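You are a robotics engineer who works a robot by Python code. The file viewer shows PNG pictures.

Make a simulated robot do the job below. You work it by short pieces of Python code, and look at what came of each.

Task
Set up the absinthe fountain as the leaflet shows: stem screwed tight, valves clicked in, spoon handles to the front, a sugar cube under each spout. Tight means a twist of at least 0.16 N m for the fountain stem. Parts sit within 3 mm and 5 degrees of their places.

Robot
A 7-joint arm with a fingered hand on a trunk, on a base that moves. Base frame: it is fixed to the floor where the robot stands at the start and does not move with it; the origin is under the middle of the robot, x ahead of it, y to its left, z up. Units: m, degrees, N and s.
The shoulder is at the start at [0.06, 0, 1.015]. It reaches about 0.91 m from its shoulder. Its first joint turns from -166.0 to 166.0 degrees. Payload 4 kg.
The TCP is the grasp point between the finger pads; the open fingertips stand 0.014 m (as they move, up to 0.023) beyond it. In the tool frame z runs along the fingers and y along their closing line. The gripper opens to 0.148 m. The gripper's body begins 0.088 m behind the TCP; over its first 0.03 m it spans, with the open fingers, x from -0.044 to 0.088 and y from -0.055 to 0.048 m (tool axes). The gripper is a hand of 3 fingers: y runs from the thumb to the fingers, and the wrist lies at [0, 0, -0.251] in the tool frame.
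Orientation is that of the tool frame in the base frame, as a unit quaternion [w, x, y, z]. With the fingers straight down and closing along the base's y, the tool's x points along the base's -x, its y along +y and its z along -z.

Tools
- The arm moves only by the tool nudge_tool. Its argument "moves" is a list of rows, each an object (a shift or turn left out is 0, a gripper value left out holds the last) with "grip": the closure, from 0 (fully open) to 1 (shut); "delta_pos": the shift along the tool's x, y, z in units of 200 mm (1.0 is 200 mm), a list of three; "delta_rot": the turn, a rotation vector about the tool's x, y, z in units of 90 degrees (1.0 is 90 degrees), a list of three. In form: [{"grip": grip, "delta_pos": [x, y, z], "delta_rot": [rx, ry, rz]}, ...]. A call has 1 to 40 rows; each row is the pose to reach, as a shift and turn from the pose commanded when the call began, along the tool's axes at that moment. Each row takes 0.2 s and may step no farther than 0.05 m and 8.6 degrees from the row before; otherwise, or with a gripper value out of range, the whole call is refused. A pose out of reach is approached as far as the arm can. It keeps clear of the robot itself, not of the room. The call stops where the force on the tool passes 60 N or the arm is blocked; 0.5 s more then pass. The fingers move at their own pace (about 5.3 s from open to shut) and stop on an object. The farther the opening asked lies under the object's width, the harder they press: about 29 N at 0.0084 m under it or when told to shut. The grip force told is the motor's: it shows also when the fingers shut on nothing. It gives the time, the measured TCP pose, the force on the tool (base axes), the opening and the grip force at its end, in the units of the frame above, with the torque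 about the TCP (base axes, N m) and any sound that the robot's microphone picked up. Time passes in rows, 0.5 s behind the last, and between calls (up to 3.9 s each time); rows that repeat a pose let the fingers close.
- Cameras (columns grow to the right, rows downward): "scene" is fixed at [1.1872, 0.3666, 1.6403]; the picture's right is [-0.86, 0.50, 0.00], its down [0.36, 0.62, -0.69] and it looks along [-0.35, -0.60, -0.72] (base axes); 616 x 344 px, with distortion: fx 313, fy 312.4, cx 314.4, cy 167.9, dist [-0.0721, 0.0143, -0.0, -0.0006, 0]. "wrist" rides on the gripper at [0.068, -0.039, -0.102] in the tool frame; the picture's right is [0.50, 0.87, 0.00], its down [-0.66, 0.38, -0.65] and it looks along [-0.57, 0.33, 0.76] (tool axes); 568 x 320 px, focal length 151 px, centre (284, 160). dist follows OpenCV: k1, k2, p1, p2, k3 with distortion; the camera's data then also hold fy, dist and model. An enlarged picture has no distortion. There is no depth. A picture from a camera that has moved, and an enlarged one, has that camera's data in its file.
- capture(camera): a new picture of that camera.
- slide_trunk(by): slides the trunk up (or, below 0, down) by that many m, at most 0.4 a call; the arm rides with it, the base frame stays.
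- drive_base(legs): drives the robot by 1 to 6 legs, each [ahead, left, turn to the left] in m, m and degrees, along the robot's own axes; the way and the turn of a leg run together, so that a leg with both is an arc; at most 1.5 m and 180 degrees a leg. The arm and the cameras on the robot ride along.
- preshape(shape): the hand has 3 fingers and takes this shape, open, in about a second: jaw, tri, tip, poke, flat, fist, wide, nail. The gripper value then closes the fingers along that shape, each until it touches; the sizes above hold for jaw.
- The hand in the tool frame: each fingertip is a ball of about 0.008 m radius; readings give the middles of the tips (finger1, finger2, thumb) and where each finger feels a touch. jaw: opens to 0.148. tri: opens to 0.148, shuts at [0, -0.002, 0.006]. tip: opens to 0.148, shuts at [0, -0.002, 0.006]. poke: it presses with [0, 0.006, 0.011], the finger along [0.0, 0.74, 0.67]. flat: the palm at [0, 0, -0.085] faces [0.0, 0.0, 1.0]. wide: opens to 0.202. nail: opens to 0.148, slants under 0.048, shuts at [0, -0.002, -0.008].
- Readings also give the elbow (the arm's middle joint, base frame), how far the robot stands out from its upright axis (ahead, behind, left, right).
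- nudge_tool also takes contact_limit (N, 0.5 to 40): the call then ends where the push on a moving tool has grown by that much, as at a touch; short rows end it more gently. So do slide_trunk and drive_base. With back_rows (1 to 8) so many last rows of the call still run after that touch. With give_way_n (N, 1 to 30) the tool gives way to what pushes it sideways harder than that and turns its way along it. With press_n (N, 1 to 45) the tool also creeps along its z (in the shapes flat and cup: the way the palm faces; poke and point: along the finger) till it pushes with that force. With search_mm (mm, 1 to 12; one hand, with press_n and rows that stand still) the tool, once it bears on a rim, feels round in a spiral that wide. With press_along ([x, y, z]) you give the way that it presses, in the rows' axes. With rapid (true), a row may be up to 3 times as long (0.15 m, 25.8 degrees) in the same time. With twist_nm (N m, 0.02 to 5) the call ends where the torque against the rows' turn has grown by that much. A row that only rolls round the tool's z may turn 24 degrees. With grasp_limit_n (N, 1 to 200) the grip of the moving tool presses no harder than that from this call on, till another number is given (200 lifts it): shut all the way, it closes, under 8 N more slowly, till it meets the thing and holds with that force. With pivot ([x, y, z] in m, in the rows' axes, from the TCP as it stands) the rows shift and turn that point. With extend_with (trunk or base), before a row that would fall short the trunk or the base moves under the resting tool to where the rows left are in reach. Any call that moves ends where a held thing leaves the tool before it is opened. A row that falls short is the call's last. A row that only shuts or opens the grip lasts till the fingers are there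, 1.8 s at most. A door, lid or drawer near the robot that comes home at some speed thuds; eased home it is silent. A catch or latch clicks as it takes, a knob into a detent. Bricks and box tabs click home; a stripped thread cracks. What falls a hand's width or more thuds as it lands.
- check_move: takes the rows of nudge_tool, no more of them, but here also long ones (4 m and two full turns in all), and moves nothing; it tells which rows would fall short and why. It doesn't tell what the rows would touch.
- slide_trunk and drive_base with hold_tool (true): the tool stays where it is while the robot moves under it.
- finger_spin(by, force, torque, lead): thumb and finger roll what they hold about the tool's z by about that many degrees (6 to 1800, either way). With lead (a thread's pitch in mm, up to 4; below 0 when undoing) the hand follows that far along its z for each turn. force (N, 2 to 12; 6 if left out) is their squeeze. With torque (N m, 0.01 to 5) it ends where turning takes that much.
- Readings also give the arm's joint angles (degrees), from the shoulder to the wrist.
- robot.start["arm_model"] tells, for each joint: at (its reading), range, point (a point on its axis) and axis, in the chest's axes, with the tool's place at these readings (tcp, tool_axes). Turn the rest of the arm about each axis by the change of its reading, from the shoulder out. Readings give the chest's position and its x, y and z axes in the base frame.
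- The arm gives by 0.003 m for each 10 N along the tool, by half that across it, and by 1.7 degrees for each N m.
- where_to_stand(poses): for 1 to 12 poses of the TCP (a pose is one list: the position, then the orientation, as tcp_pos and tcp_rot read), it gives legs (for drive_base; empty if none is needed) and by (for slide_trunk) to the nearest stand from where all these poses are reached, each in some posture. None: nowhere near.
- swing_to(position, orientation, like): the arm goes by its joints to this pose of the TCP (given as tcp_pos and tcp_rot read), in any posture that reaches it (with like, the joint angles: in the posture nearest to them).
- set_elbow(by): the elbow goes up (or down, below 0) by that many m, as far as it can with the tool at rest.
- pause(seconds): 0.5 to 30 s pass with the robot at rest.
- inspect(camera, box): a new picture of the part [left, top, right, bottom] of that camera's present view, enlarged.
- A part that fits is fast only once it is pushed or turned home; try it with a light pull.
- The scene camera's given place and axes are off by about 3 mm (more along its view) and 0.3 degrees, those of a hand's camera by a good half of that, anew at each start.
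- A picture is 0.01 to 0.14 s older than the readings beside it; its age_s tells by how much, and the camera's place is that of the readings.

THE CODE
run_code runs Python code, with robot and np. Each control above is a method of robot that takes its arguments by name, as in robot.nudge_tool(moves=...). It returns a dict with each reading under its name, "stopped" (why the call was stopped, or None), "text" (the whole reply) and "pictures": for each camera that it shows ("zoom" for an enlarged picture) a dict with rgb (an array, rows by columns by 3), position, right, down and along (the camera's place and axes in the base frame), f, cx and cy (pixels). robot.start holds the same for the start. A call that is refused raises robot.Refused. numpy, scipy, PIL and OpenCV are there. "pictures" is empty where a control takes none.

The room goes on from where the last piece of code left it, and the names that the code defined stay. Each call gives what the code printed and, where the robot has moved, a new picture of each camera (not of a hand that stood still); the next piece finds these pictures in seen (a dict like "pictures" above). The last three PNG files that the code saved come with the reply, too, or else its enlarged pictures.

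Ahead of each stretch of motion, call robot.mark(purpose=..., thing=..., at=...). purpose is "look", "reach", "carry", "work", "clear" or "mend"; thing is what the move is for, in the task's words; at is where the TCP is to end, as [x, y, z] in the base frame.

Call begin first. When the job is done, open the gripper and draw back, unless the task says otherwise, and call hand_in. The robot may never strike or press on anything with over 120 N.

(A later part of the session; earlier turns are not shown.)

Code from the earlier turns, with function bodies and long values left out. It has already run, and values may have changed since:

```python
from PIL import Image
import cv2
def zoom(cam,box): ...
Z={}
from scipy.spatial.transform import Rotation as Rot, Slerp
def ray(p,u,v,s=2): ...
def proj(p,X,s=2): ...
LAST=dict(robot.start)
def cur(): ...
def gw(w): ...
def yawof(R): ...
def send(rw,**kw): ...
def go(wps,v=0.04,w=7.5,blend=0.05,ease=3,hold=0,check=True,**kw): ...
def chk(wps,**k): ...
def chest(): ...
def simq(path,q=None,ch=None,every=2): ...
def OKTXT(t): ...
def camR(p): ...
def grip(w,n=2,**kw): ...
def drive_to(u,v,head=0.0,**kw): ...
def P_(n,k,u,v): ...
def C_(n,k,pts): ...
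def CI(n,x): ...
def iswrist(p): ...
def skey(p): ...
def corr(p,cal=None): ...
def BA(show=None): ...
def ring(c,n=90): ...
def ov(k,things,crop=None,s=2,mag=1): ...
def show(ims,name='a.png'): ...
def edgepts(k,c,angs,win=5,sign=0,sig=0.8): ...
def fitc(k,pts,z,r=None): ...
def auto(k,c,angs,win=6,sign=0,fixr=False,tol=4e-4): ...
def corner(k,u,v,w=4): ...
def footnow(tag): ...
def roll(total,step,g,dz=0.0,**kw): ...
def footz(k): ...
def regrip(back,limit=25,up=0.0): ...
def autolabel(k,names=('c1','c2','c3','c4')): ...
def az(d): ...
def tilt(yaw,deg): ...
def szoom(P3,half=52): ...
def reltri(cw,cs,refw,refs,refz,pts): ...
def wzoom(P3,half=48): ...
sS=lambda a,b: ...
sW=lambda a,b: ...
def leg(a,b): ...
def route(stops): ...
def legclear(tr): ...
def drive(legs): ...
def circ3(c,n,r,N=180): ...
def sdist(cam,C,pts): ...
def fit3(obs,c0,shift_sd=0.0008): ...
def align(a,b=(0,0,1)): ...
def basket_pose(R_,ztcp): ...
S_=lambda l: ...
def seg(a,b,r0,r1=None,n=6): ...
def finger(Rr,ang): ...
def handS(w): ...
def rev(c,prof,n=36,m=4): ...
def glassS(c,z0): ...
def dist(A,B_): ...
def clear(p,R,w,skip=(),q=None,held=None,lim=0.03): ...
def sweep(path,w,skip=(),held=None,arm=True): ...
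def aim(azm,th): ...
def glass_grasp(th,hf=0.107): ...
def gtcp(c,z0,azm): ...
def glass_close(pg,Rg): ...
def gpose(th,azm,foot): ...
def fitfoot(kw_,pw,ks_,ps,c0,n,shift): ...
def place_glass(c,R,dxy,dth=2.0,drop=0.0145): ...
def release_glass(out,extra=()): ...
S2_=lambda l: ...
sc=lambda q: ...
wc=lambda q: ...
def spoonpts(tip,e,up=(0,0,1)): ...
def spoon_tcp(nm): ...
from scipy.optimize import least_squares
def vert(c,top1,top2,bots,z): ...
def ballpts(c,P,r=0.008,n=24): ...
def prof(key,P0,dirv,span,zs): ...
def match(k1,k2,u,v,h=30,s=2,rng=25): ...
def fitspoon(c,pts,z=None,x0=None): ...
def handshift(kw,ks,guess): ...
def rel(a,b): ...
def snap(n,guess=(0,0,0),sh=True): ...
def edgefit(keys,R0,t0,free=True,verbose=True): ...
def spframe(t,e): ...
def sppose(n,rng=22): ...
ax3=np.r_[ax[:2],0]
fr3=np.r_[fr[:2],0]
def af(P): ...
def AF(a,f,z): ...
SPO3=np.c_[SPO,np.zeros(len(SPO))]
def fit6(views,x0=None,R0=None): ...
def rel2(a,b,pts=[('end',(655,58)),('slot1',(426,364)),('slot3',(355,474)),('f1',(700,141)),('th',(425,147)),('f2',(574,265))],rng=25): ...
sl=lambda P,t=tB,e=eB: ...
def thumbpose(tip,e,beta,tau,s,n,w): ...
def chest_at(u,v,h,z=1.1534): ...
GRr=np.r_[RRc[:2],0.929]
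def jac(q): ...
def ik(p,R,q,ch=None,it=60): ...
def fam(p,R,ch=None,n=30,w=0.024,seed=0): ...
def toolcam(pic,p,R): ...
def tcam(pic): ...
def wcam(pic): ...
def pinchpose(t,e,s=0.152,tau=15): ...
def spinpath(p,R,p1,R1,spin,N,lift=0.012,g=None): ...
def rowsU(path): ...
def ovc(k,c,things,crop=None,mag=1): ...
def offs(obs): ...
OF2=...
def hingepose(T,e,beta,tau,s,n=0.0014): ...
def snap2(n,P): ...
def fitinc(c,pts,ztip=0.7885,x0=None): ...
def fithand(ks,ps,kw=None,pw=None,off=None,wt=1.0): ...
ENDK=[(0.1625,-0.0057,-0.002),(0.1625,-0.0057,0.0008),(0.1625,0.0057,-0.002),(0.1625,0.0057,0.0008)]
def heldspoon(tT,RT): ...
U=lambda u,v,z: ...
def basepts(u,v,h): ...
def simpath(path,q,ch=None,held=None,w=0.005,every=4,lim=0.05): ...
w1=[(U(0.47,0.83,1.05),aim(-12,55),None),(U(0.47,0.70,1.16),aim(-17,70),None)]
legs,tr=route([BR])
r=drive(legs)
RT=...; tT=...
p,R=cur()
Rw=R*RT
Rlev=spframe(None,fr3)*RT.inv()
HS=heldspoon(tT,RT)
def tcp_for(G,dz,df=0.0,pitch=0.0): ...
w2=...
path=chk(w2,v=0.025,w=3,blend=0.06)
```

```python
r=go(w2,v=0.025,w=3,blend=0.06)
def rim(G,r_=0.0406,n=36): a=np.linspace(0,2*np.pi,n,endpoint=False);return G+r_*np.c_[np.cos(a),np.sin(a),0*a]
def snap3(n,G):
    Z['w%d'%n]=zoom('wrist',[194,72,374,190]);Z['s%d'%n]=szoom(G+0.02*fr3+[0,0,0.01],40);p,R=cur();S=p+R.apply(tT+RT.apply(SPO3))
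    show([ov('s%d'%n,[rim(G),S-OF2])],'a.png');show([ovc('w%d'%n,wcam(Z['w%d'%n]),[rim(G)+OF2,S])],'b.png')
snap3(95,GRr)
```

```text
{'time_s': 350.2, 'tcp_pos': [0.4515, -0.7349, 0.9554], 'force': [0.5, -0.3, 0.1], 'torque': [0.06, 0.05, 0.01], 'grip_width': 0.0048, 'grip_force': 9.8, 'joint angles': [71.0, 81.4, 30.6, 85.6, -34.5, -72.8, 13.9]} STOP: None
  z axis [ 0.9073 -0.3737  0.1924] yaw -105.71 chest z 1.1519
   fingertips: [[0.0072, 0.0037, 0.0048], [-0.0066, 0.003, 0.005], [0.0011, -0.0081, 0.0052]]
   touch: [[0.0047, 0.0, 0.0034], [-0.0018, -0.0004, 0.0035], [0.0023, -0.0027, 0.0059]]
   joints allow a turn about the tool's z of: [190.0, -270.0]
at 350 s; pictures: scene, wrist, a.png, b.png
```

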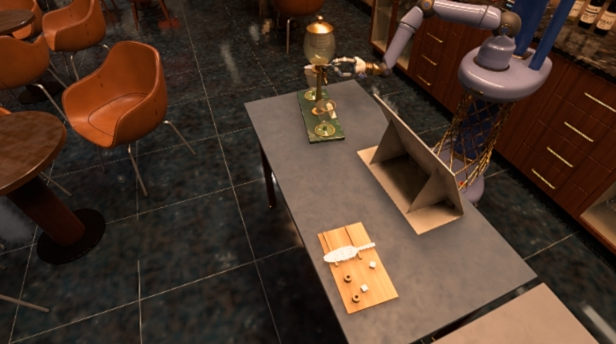

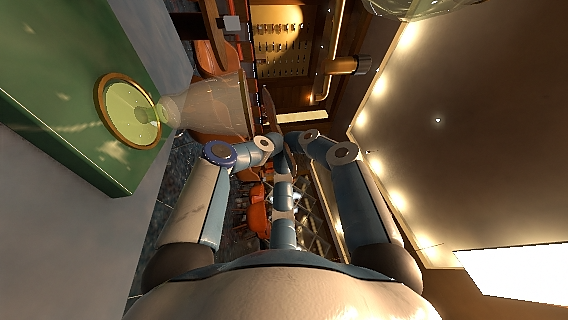

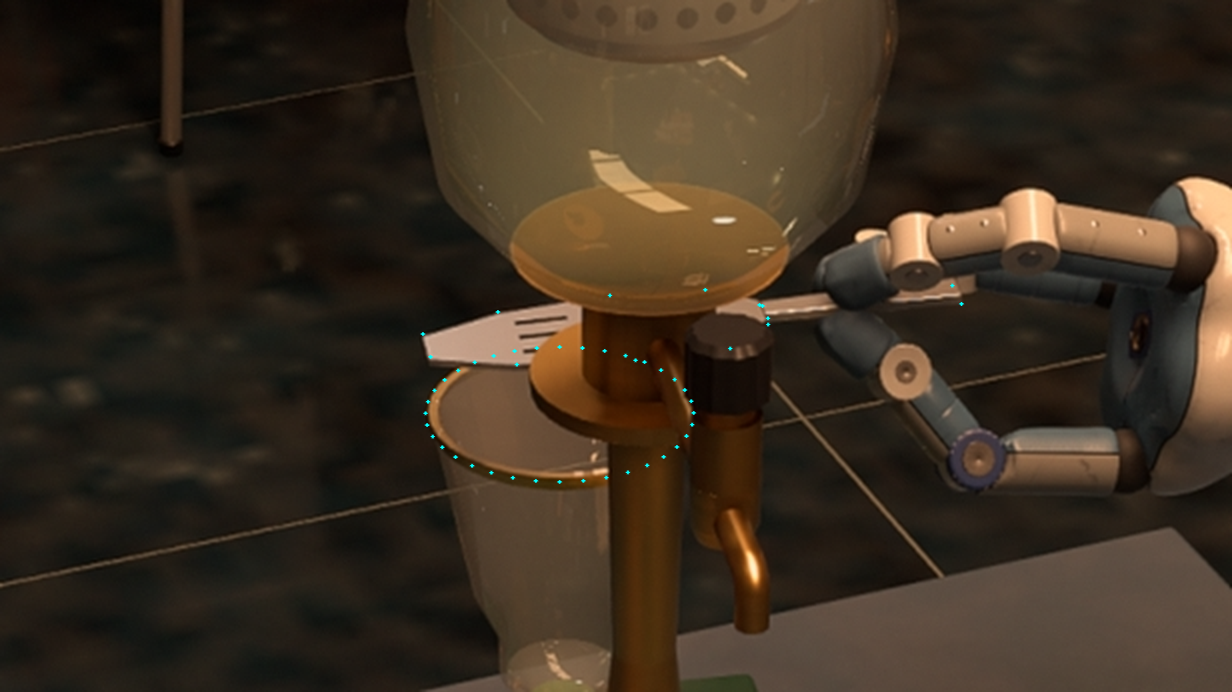

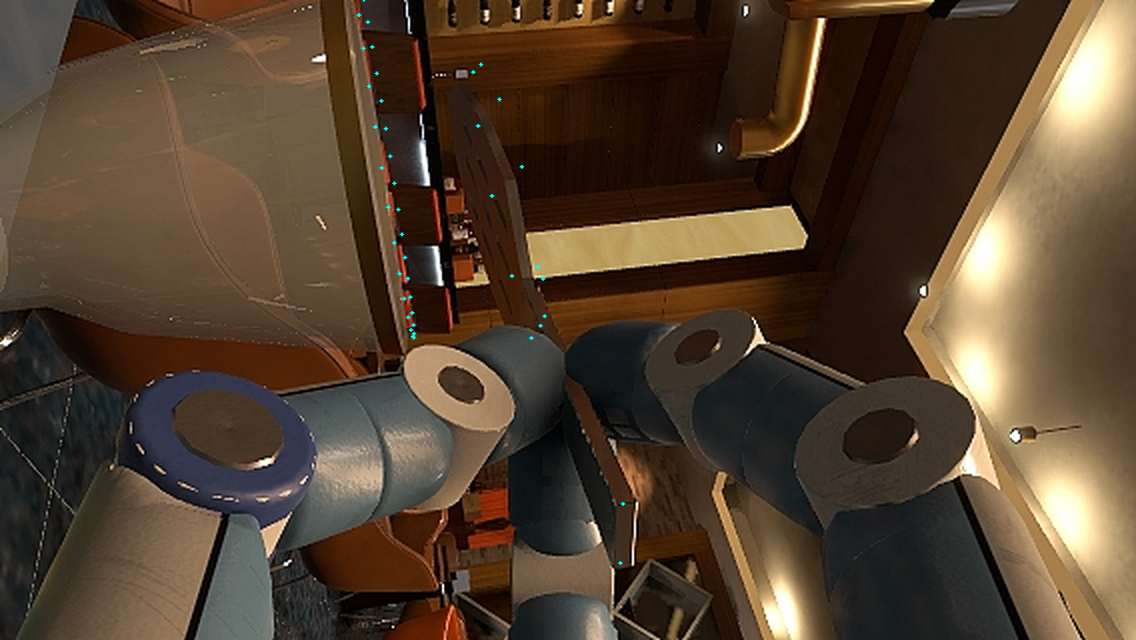

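```python
def gam(im,g=0.6): return (255*(im/255.0)**g).astype(np.uint8)
Z['w95b']=zoom('wrist',[228,66,338,140]);Z['w95r']=zoom('wrist',[80,62,200,160])
show([gam(ov('w95b',[]))],'a.png');show([gam(ov('w95r',[]),0.8)],'b.png')
show([gam(ov('s95',[],crop=(405,280,625,500),mag=3)),gam(ov('s95',[],crop=(700,240,1000,400),mag=2.5))],'c.png')
```

```text
at 350 s; pictures: a.png, b.png, c.png
```

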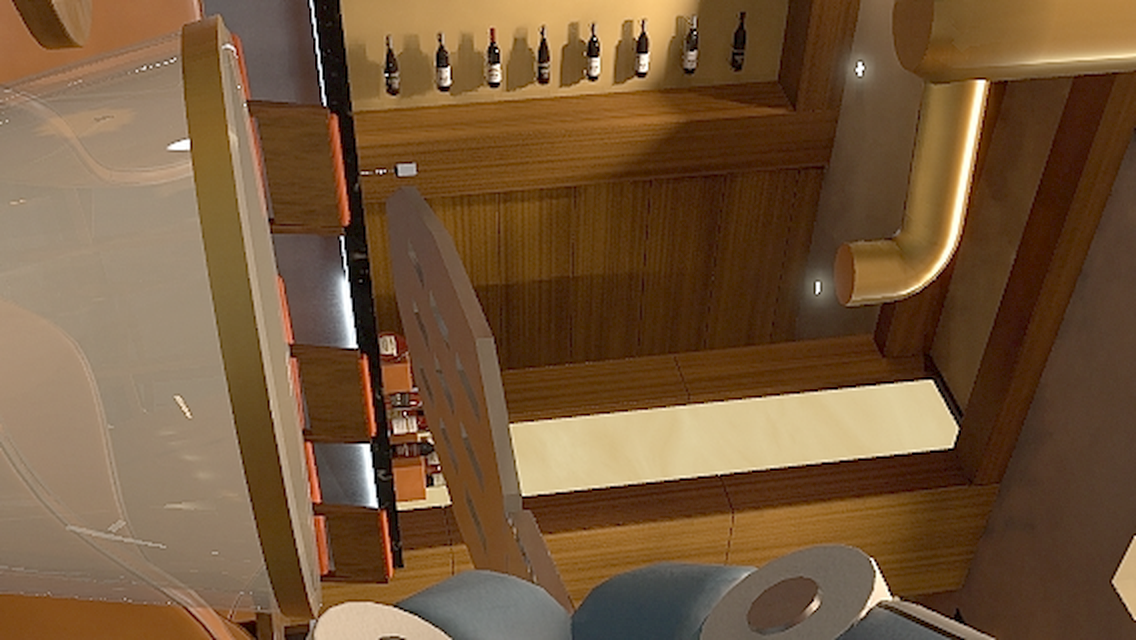

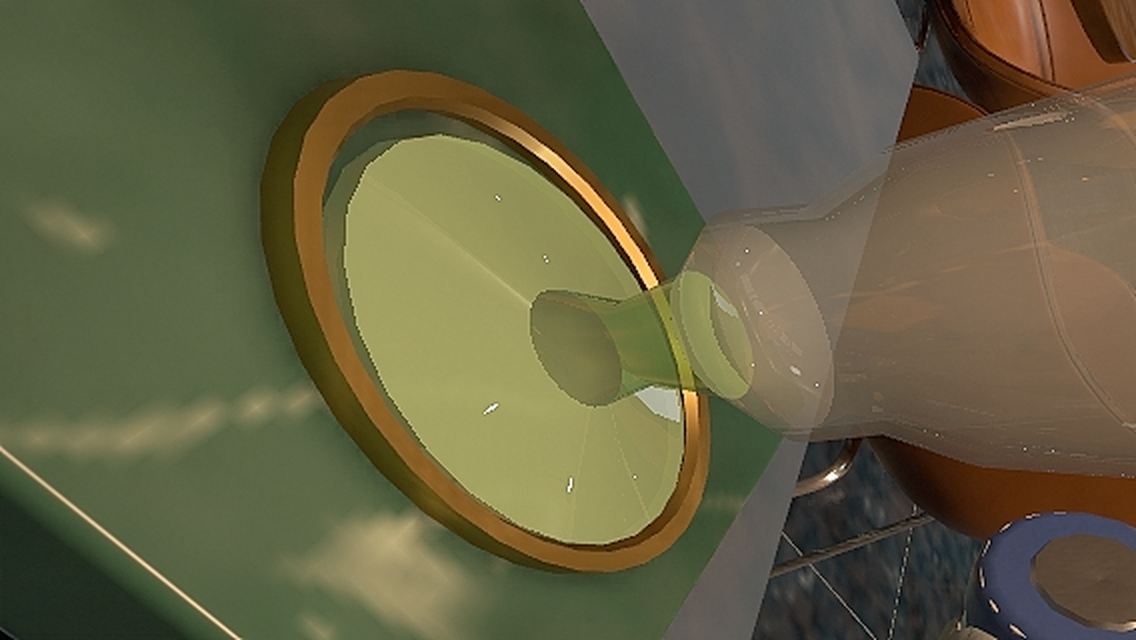

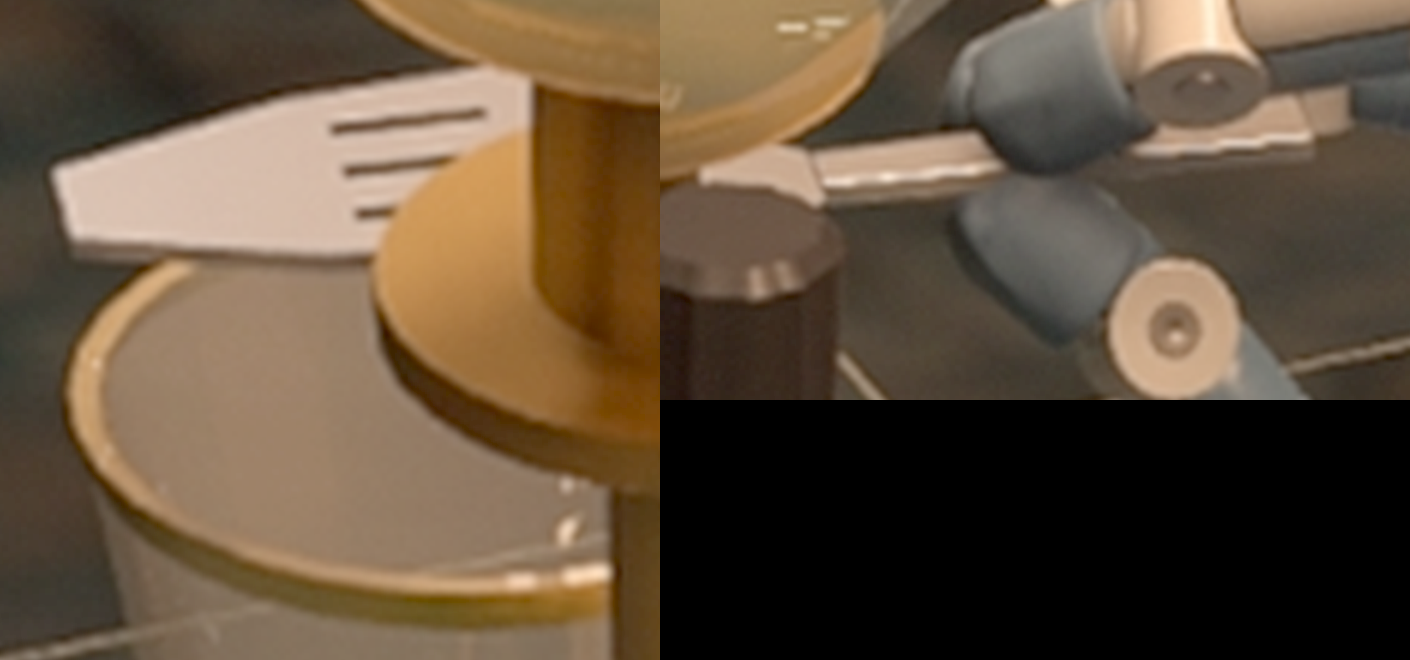

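```python
def curvedist(c,Pts,uv):
    Q=proj(c,Pts);A=Q[:-1];B=Q[1:];d=B-A;t=np.clip(((uv-A)*d).sum(1)/((d*d).sum(1)+1e-12),0,1);D=A+t[:,None]*d-uv;i=np.linalg.norm(D,axis=1).argmin()
    return (d[i,0]*D[i,1]-d[i,1]*D[i,0])/np.linalg.norm(d[i])
def fitplace(G,sc,sp,srim,wl,wrim,wends=(),spout=None,zspoon=None):
    """sc scene key; sp {(s,l,n):uv}; wl list of (key,{(s,l,n):uv}); returns spoon pose (scene frame), rim centre, wrist offset"""
    cs_=corr(Z[sc]);Rf=spframe(None,fr3);cams={k:wcam(Z[k]) for k in set([k for k,_ in wl]+[wrim[0]])}
    def mk(x): Rs_=Rf*Rot.from_rotvec(x[3:6]);C=G+x[9]*ax3+x[10]*fr3;return C+x[0]*ax3+x[1]*fr3+[0,0,x[2]]-Rs_.apply([0.054,0,-0.002]),Rs_,C
    def f(x):
        t,Rs_,C=mk(x);rr=rim(C,n=120);rr=np.r_[rr,rr[:1]];o=[proj(cs_,t+Rs_.apply(k))-uv for k,uv in sp.items()]
        o.append([curvedist(cs_,rr,np.array(uv)) for uv in srim])
        for k,pts in wl: o+=[0.5*(proj(cams[k],t+x[6:9]+Rs_.apply(q))-uv) for q,uv in pts.items()]
        cw_=cams[wrim[0]];dv=cw_['position']-C;a0=np.arctan2(dv[1],dv[0]);a=a0+np.linspace(-1.45,1.45,80);half=C+x[6:9]+0.0406*np.c_[np.cos(a),np.sin(a),0*a]
        o.append([0.5*curvedist(cw_,half,np.array(uv)) for uv in wrim[1]])
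        Q=proj(cw_,half)[:,1]
        o.append([0.7*((Q.min() if k==0 else Q.max())-v) for k,v in wends])
        o.append((x[6:9]-OF2)*200)
        return np.concatenate(o)
    r_=least_squares(f,np.r_[0,0.005,0.01,0,0,0,OF2,0,0],loss='soft_l1',x_scale=0.001);x=r_.x;sd=np.sqrt(np.diag(np.linalg.inv(r_.jac.T@r_.jac)))
    print('s54 a,f,z mm',np.round(x[:3]*1000,1),'+-',np.round(sd[:3]*1000,1),'roll,droop,yaw',np.round(np.degrees(x[3:6])*[1,-1,1],1),'+-',np.round(np.degrees(sd[3:6]),1),'wrist off',np.round(x[6:9]*1000,1),'rim vs ring a,f',np.round(x[9:]*1000,1),'rms',np.sqrt((r_.fun**2).mean()).round(2))
    return (*mk(x),x[6:9])
K=lambda i:tuple(SPO3[i]);c3=lambda x,y:(405+x/3,280+y/3)
sp={K(0):c3(52,168),K(13):c3(70,240),K(1):c3(283,97),(0.0284,0,0):c3(343,172),K(5):(760.8,300.8),K(8):(765.2,314),K(6):(955.2,276.8),K(7):(960.4,294.8)}
srimR=[c3(*u) for u in [(160,262),(98,315),(66,390),(100,462),(200,535),(300,571),(400,590),(500,592),(600,581)]]
wl=[('w95',dict(zip(ENDK,[(616,502),(637,501),(615,566),(634,565)]))),('w95b',{(0.0886,-0.0183,-0.002):(477,338),(0.0886,-0.0183,0):(493,338),(0.1032,-0.0039,-0.002):(510,515),(0.1032,-0.0039,0.0008):(528,511),(0,-0.007,-0.002):(401,189),(0,-0.007,0):(413,186)})]
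tS,RS,GRm,OW=fitplace(GRr,'s95',sp,srimR,wl,('w95b',[(222,100),(236,200),(256,320),(280,450),(302,560)]),[(0,16),(1,617)])
cw_=wcam(Z['w95b']);o,d=ray(cw_,844,275);o=o-OW;k=((GRm-o)[:2]@d[:2])/(d[:2]@d[:2]);print('spout vs rim centre',af(o+k*d)-af(GRm),(o+k*d)[2])
o,d=ray(cw_,278,320);o=o-OW;print('glass top',[ (round(np.linalg.norm((o+k*d-GRm)[:2]),4),round((o+k*d)[2],4)) for k in (0.16,0.165,0.17,0.24)],cw_['position']-OW)
```

```text
s54 a,f,z mm [-0.1 12.9 23.3] +- [0.3 0.3 0.2] roll,droop,yaw [ 0.7  1.9 -0.9] +- [0.6 0.1 0.2] wrist off [ 0.5 -1.3  0.3] rim vs ring a,f [-2.3  1. ] rms 1.57
spout vs rim centre [ 0.0016 -0.0007] 1.0158639102909974
glass top [(np.float64(0.0476), np.float64(0.9315)), (np.float64(0.0426), np.float64(0.9313)), (np.float64(0.0376), np.float64(0.9312)), (np.float64(0.0326), np.float64(0.9287))] [ 0.386  -0.6223  0.9372]
at 350 s; pictures: none, as the robot has not moved
```

```python
ims=[Z[k]['rgb'] for k in ['w0a','w0b','w1a','w1b','w1c','w1d']]
print([i.shape for i in ims])
Image.fromarray(np.vstack([np.hstack(ims[0:2]),np.hstack(ims[2:4]),np.hstack(ims[4:6])])).save('a.png')
import os;print([f for f in os.listdir('.') if f.endswith('.png')])
```

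```text
[(320, 568, 3), (320, 568, 3), (320, 568, 3), (320, 568, 3), (320, 568, 3), (320, 568, 3)]
['a.png', 'c.png', 's.png', 'w.png', 'b.png']
at 350 s; pictures: a.png
```

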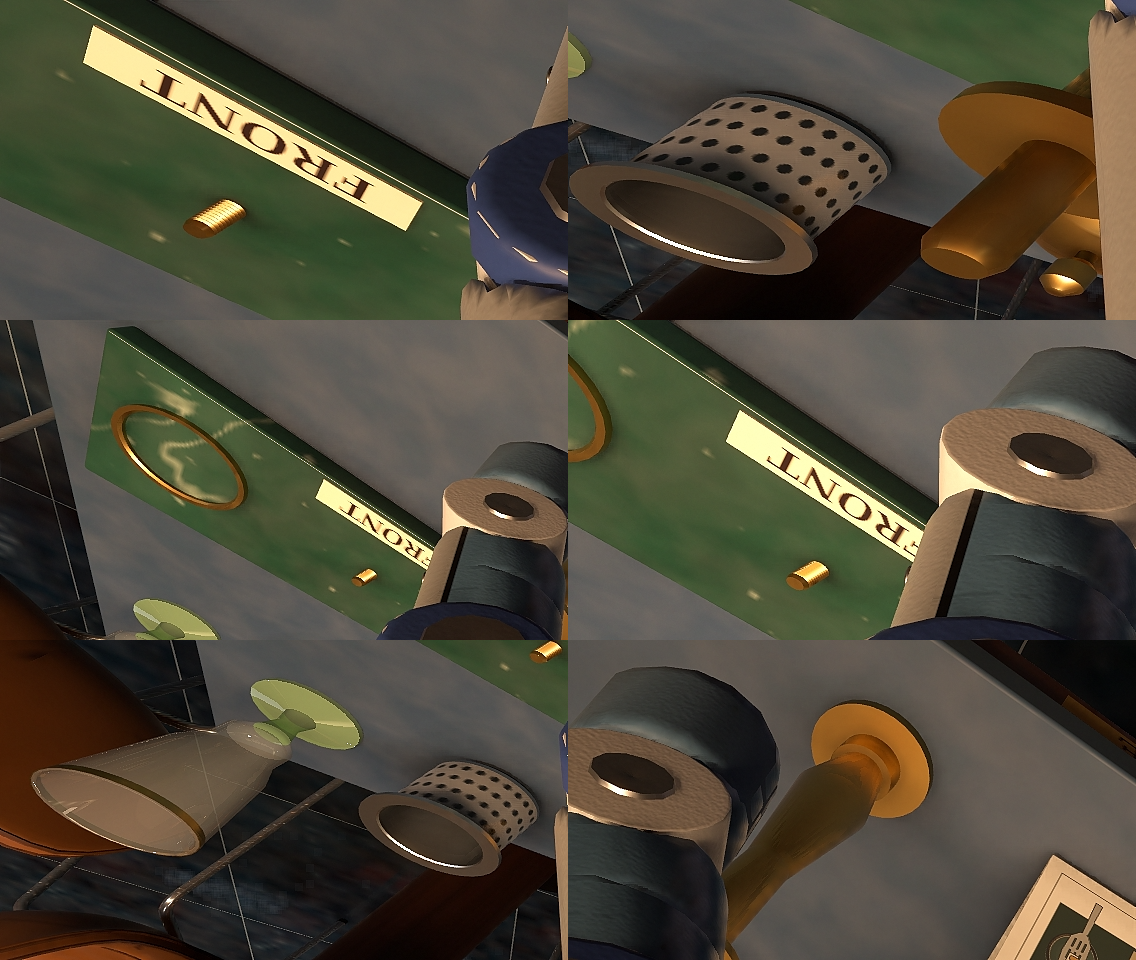

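```python
show([ov('above',[])],'a.png');show([ov('w0',[])],'b.png')
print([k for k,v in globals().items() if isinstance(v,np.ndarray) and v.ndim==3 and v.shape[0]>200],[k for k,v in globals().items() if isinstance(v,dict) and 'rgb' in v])
```

```text
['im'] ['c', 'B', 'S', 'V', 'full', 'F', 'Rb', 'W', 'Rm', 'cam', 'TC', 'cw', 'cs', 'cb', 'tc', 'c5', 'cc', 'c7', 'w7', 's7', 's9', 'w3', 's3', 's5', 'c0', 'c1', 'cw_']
at 350 s; pictures: a.png, b.png
```

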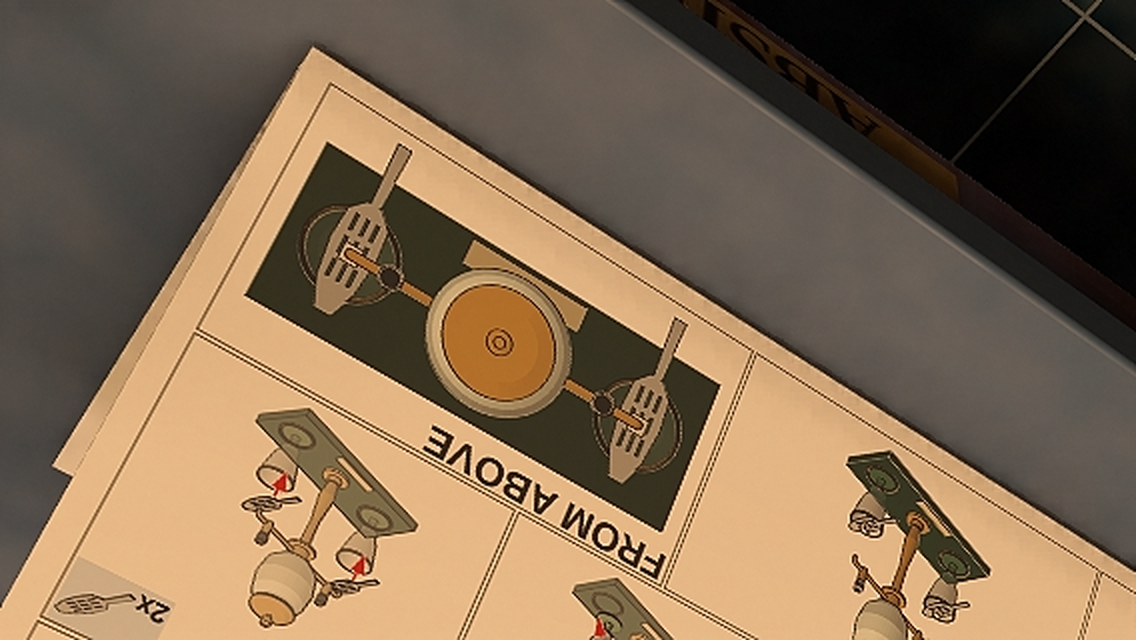

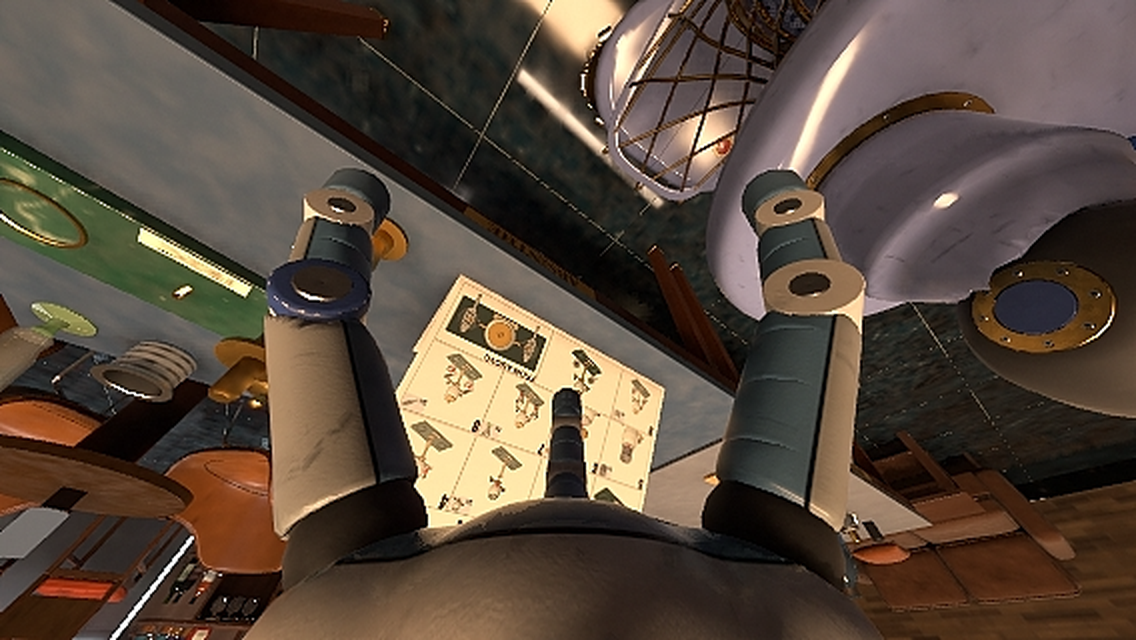

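```python
src=np.float32([(327,142),(720,385),(662,530),(245,296)])/2-0.5;k=3.0
dst=np.float32([(1200,450),(30,450),(30,60),(1200,60)]);Hm=cv2.getPerspectiveTransform(src,dst)
rect=cv2.warpPerspective(Z['above']['rgb'],Hm,(1230,640),flags=cv2.INTER_CUBIC);Image.fromarray(rect).save('a.png')
```

```text
at 350 s; pictures: a.png
```

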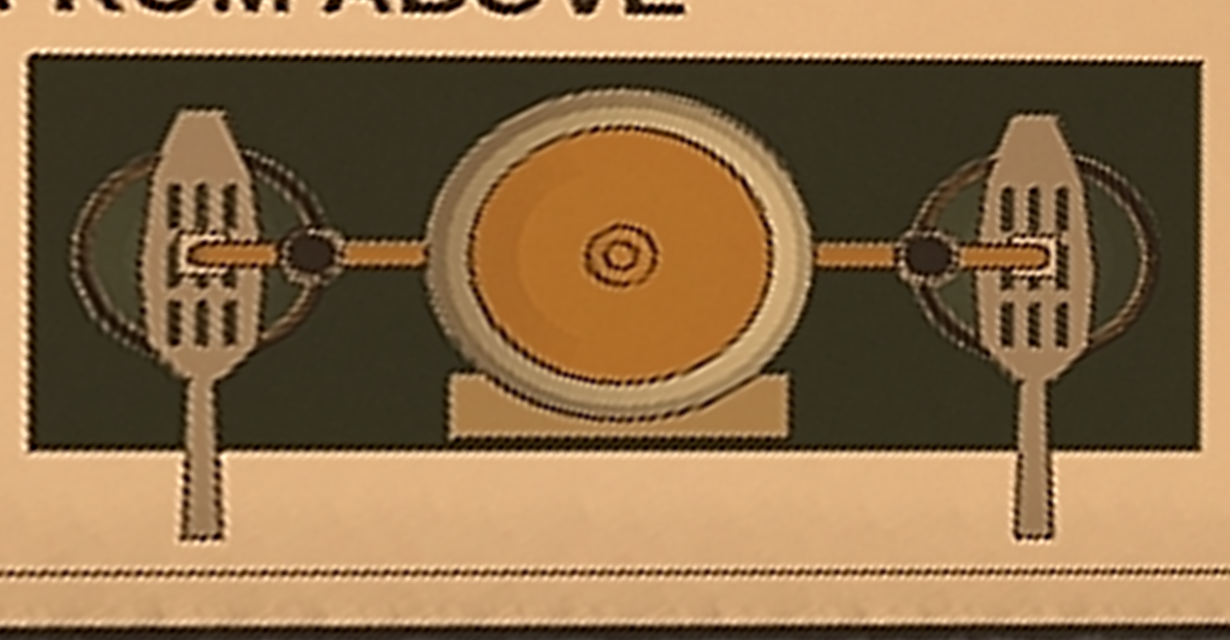

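```python
def placepose(tS,RS,C,OW,a=0.0,f=-0.0006,z=0.0028,droop=0.8):
    """new TCP pose so that the measured spoon (tS,RS scene frame) gets to the target"""
    p,R=cur();Rn=spframe(None,fr3)*Rot.from_euler('y',-droop,degrees=True);dR=Rn*RS.inv()
    P54=tS+RS.apply([0.054,0,-0.002])+OW;T=C+OW+a*ax3+f*fr3+[0,0,z]
    return T+dR.apply(p-P54),dR*R
p,R=cur();tT=R.inv().apply(tS+OW-p);RT=R.inv()*RS
pn,Rn=placepose(tS,RS,GRm,OW,a=0.0007);print(pn-p,np.degrees((R.inv()*Rn).as_rotvec()))
robot.mark(purpose='carry',thing='spoon',at=[float(x) for x in pn])
r=go([(pn+[0,0,0.008],Rn,None),(pn,Rn,None)],v=0.005,blend=0.005)
def snap4(n,G):
    Z['w%d'%n]=zoom('wrist',[194,72,374,190]);Z['w%db'%n]=zoom('wrist',[228,66,338,140]);Z['s%d'%n]=szoom(G+0.02*fr3+[0,0,0.01],40)
    show([gam(ov('w%db'%n,[]))],'a.png');show([gam(ov('w%d'%n,[]))],'b.png')
snap4(96,GRr);show([gam(ov('s96',[],crop=(365,320,625,520),mag=3)),gam(ov('s96',[],crop=(700,280,1000,440),mag=2.5))],'c.png')
```

```text
[ 0.0125 -0.005  -0.022 ] [-0.5083  1.1752  0.8835]
{'time_s': 352.2, 'tcp_pos': [0.4649, -0.7387, 0.9369], 'force': [0.5, -0.1, -0.1], 'torque': [0.0, 0.04, -0.01], 'grip_width': 0.0048, 'grip_force': 9.5, 'joint angles': [68.9, 86.1, 30.1, 78.2, -36.2, -71.9, 16.8]} STOP: None
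  z axis [ 0.9051 -0.3693  0.2108] yaw -104.63 chest z 1.1519
   fingertips: [[0.0072, 0.0037, 0.0048], [-0.0066, 0.003, 0.005], [0.0011, -0.0081, 0.0052]]
   touch: [[0.0048, -0.0003, 0.0043], [-0.0017, -0.0001, 0.0046], [0.0023, -0.0026, 0.0063]]
   joints allow a turn about the tool's z of: [180.0, -270.0]
at 352 s; pictures: scene, wrist, a.png, b.png, c.png
```

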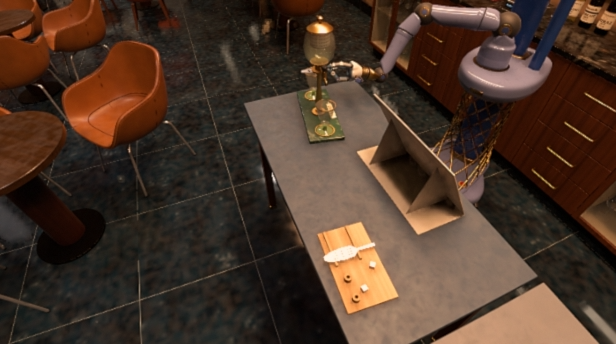

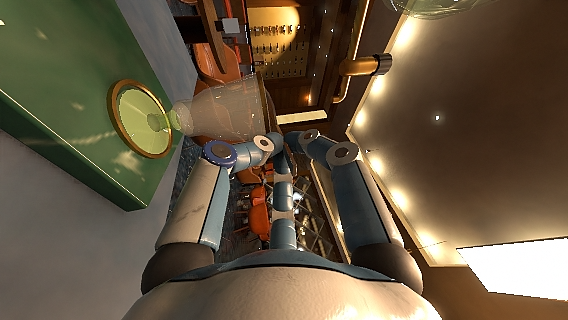

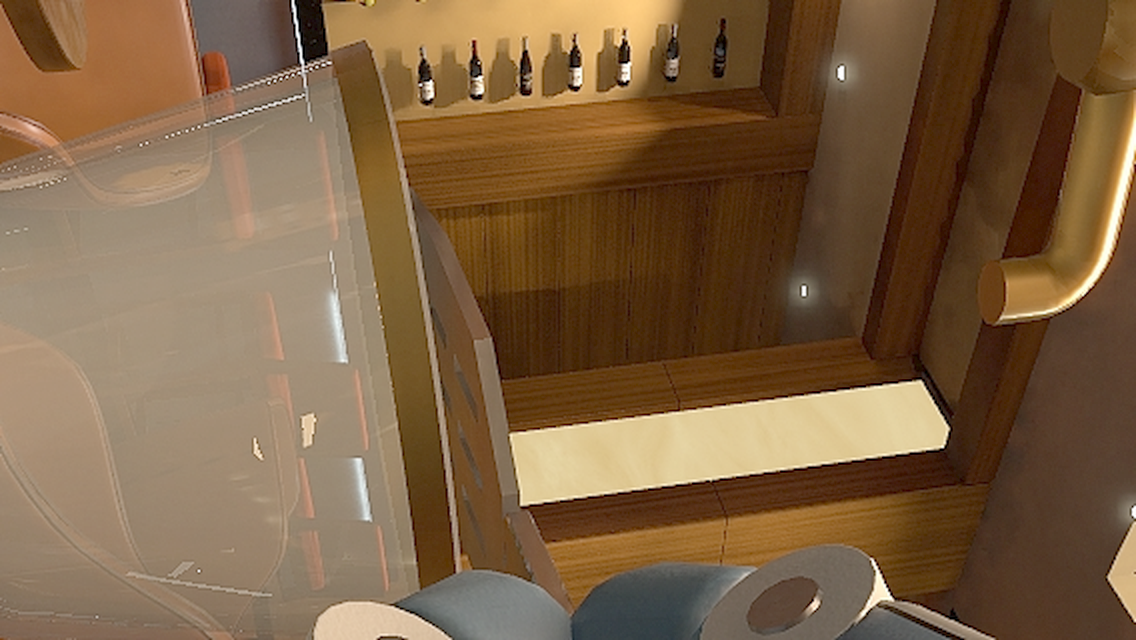

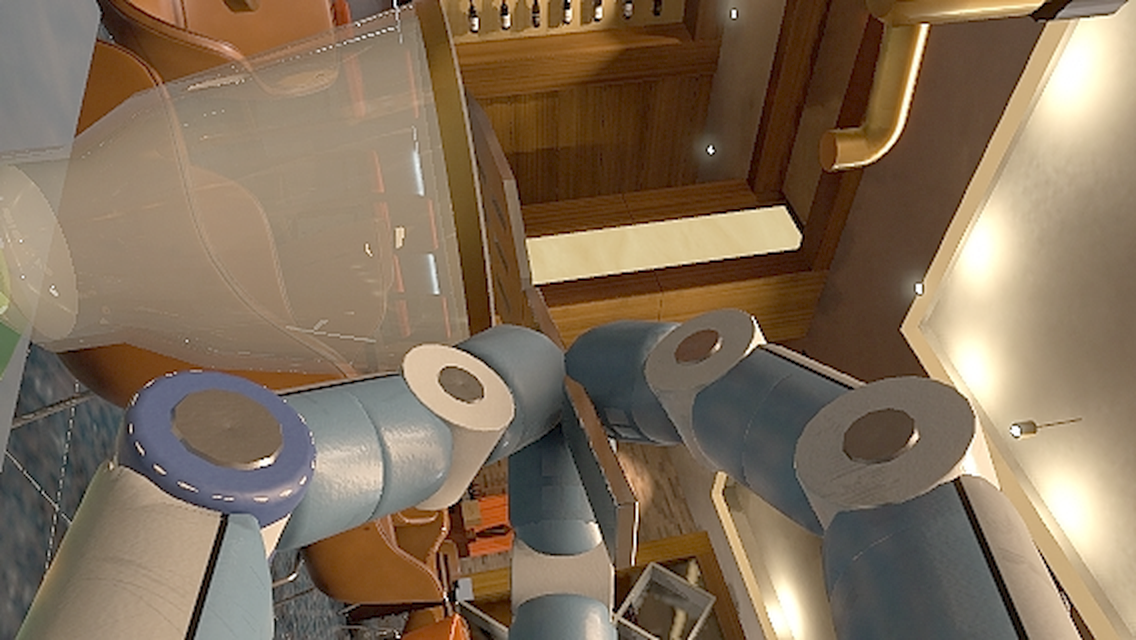

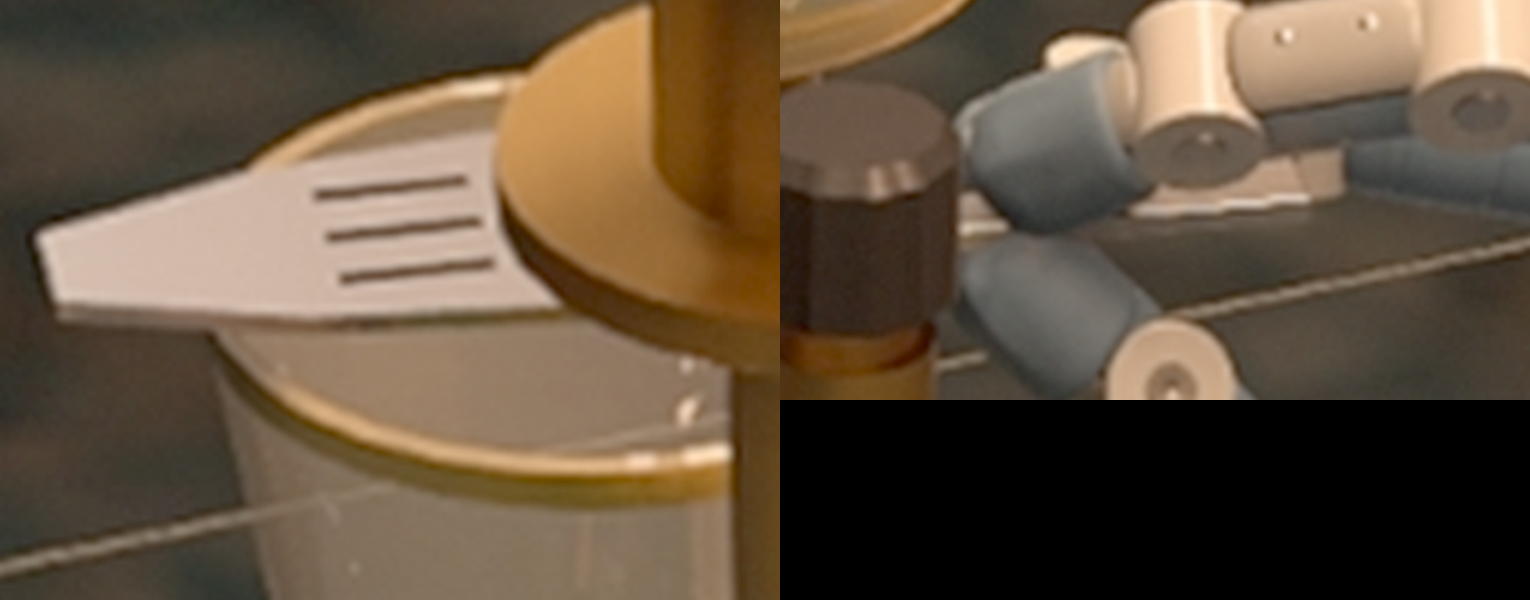

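```python
c3=lambda x,y:(365+x/3,320+y/3);c4=lambda x,y:(700+(x-780)/2.5,280+y/2.5)
sp={K(0):c3(34,233),K(13):c3(55,304),K(1):c3(264,166),(0.0284,0,0):c3(326,237),(0.044,0,0):c3(480,222),K(6):c4(1296,153),K(7):c4(1309,198)}
srimR2=srimR[2:]+[c3(*u) for u in [(300,130),(380,96),(460,75)]]
wl=[('w96',dict(zip(ENDK,[(616,502),(637,501),(615,566),(634,565)]))),('w96b',{(0.0886,-0.0183,-0.002):(477,338),(0.0886,-0.0183,0):(493,338),(0.1032,-0.0039,-0.002):(510,515),(0.1032,-0.0039,0.0008):(528,511),(0,-0.007,0):(412,186)})]
tS,RS,GRm,OW=fitplace(GRr,'s96',sp,srimR2,wl,('w96b',[(383,100),(407,200),(428,320),(444,450),(454,560)]),[(0,41)])
cw_=wcam(Z['w96b']);o,d=ray(cw_,992,292);o=o-OW;k=((GRm-o)[:2]@d[:2])/(d[:2]@d[:2]);print('spout vs rim centre',af(o+k*d)-af(GRm),(o+k*d)[2])
```

```text
s54 a,f,z mm [ 0.1 -1.3  4.3] +- [0.4 0.3 0.2] roll,droop,yaw [-1.1  1.3 -0.7] +- [0.6 0.1 0.3] wrist off [ 1.  -0.6  1.7] rim vs ring a,f [-2.6  1.1] rms 1.47
spout vs rim centre [ 0.0018 -0.0008] 1.0163990055406897
at 352 s; pictures: none, as the robot has not moved
```

```python
pn,Rn=placepose(tS,RS,GRm,OW,a=0.0006,z=0.0,droop=1.0);p,R=cur();Rn=Slerp([0,1],Rot.concatenate([R,Rn]))(0.7);print(pn-p)
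r=go([(pn,Rn,None)],v=0.004)
snap4(97,GRr);show([gam(ov('s97',[],crop=(365,320,625,520),mag=3)),gam(ov('s97',[],crop=(700,280,1000,440),mag=2.5))],'c.png')
```

```text
[-0.0008 -0.0002 -0.0047]
{'time_s': 353.3, 'tcp_pos': [0.4632, -0.7391, 0.9313], 'force': [0.5, 0.1, -0.1], 'torque': [0.04, 0.0, 0.0], 'grip_width': 0.0048, 'grip_force': 10.0, 'joint angles': [68.7, 86.7, 29.2, 77.0, -37.6, -71.8, 17.5]} STOP: None
  z axis [ 0.9128 -0.3498  0.2107] yaw -103.67 chest z 1.1519
   fingertips: [[0.0072, 0.0037, 0.0048], [-0.0066, 0.003, 0.005], [0.0011, -0.0081, 0.0052]]
   touch: [[0.004, 0.0004, 0.0046], [-0.0018, -0.0006, 0.0047], [0.0017, -0.0031, 0.006]]
   joints allow a turn about the tool's z of: [180.0, -260.0]
at 353 s; pictures: scene, wrist, a.png, b.png, c.png
```

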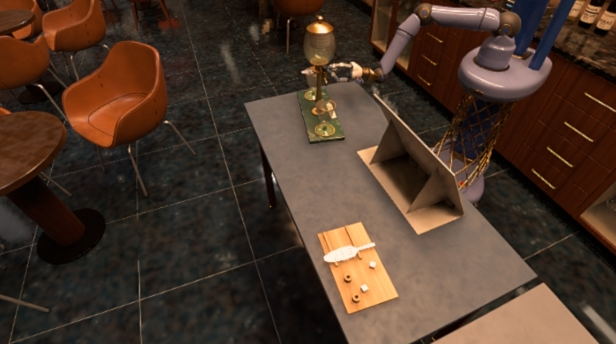

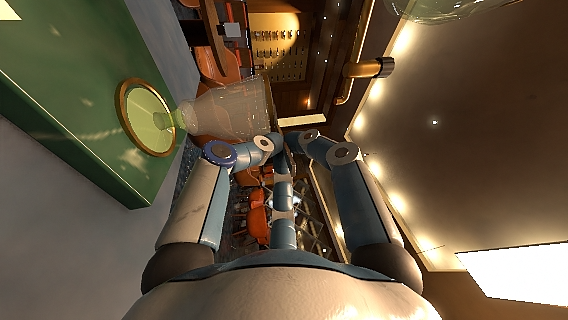

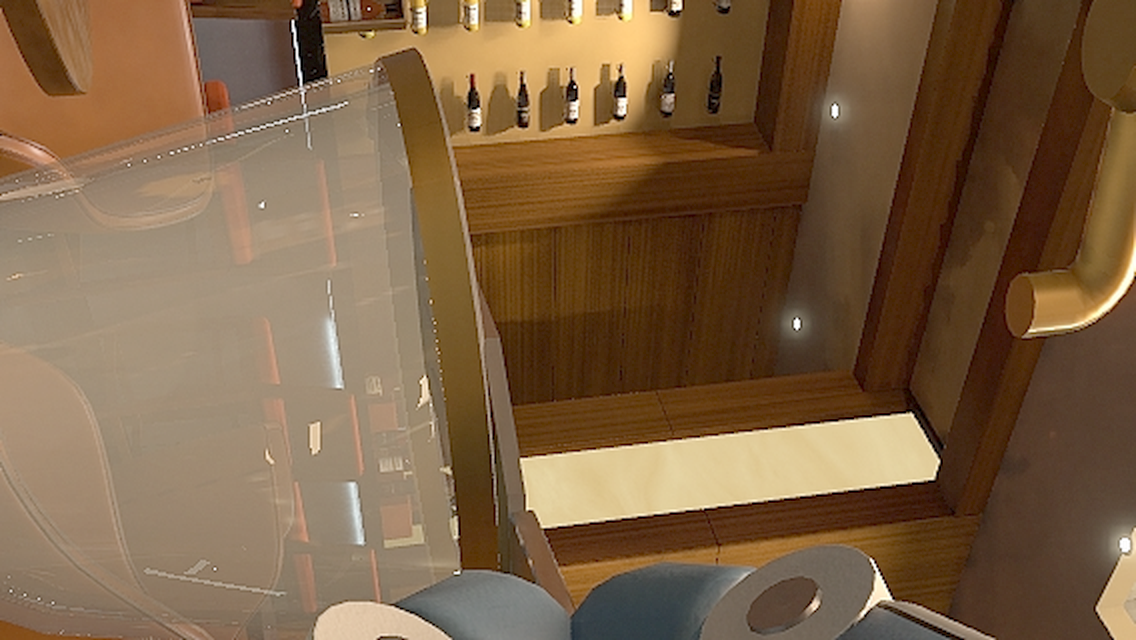

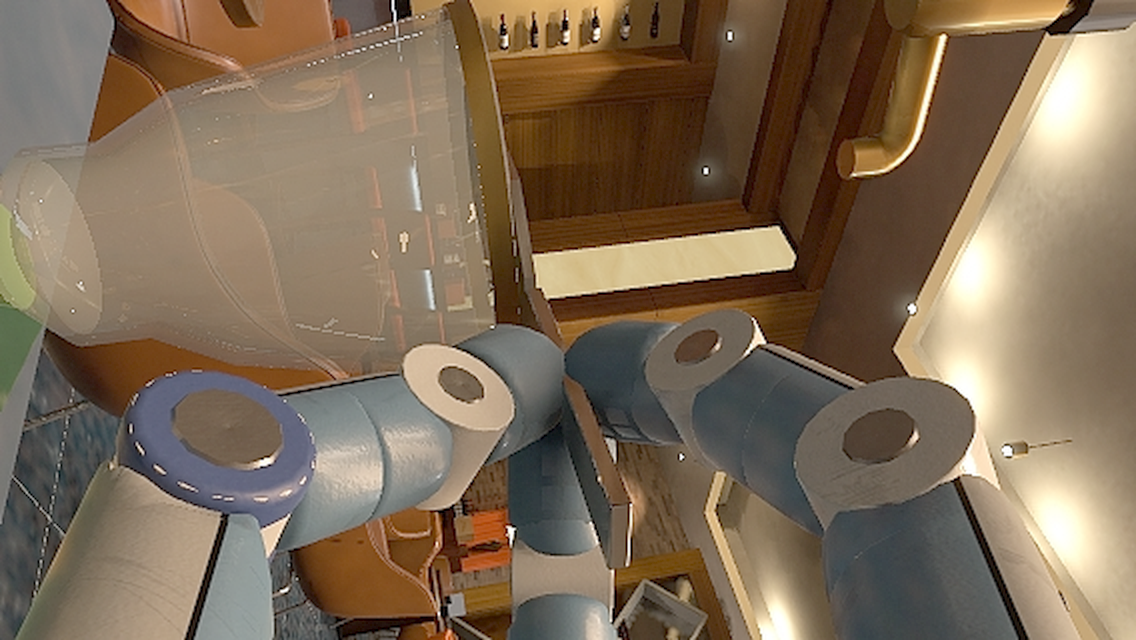

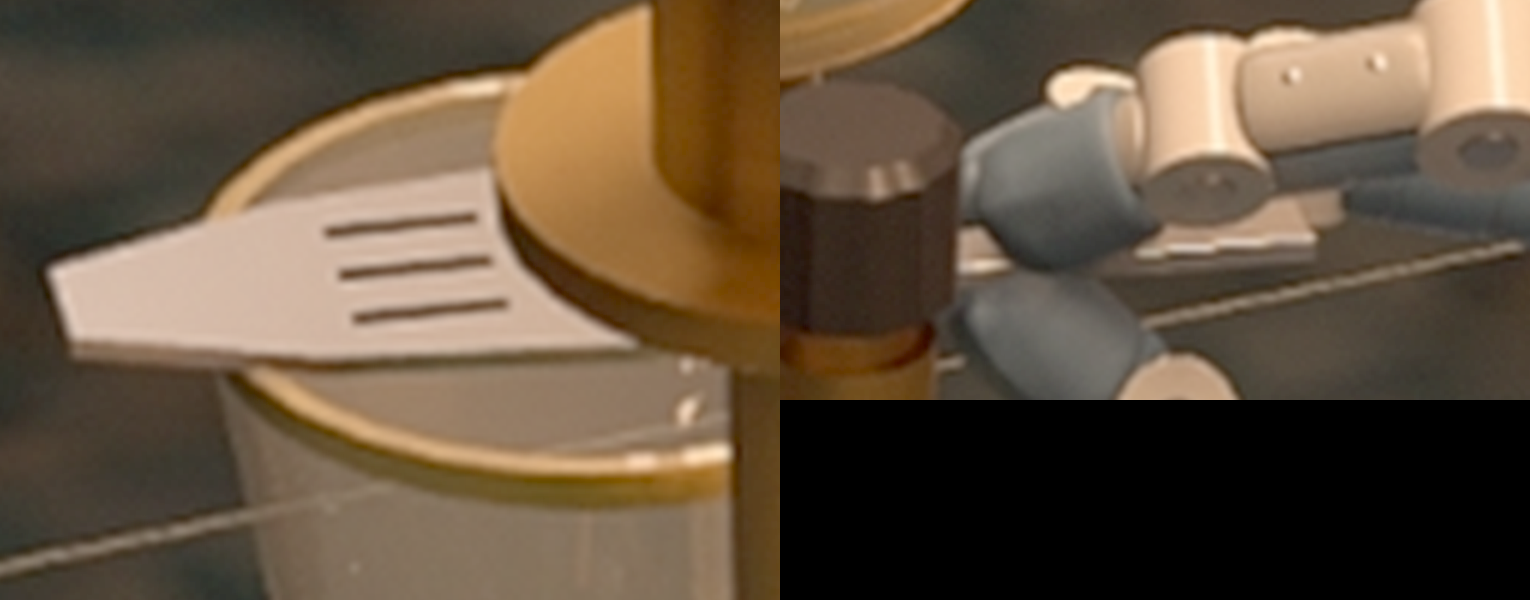

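```python
def fitrest(C,sc,sp,z=0.0003):
    cs_=corr(Z[sc]);Rf=spframe(None,fr3)
    def f(x):
        Rs_=Rf*Rot.from_euler('z',x[2]);t=C+x[0]*ax3+x[1]*fr3+[0,0,z]-Rs_.apply([0.0546,0,-0.002]);return np.concatenate([proj(cs_,t+Rs_.apply(k))-uv for k,uv in sp.items()])
    r_=least_squares(f,np.zeros(3),x_scale=0.001);print('off target a,f mm',np.round(r_.x[:2]*1000,1),'yaw',round(np.degrees(r_.x[2]),1),'rms',np.sqrt((r_.fun**2).mean()).round(2));return r_.x
x=fitrest(GRm,'s97',{K(0):c3(47,271),K(13):c3(69,342),K(1):c3(275,204),(0.0284,0,0):c3(338,276),(0.044,0,0):c3(491,260),K(6):c4(1301,198),K(7):c4(1314,238)})
if abs(x[0])<0.002 and abs(x[1])<0.0015:
    robot.mark(purpose='clear',thing='spoon',at=[float(v) for v in cur()[0]+0.07*fr3])
    r=send([dict(grip=gw(w_)) for w_ in (0.014,0.028)])
    snap4(98,GRr);show([gam(ov('s98',[],crop=(365,320,625,520),mag=3)),gam(ov('s98',[],crop=(700,280,1000,440),mag=2.5))],'c.png')
```

```text
off target a,f mm [1.6 0.3] yaw 0.6 rms 1.1
{'time_s': 355.0, 'tcp_pos': [0.4632, -0.7391, 0.9315], 'force': [0.3, -0.3, -0.1], 'torque': [0.0, 0.03, -0.02], 'grip_width': 0.0273, 'grip_force': 0.0, 'joint angles': [68.7, 86.7, 29.2, 77.0, -37.6, -71.9, 17.5]} STOP: None
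  z axis [ 0.9124 -0.3498  0.2124] yaw -103.62 chest z 1.1519
   mean force: [-0.08, 0.04, -0.18]
   fingertips: [[0.0188, 0.0111, 0.0066], [-0.0188, 0.0113, 0.0059], [0.0001, -0.0221, 0.006]]
   joints allow a turn about the tool's z of: [180.0, -260.0]
at 355 s; pictures: scene, wrist, a.png, b.png, c.png
```

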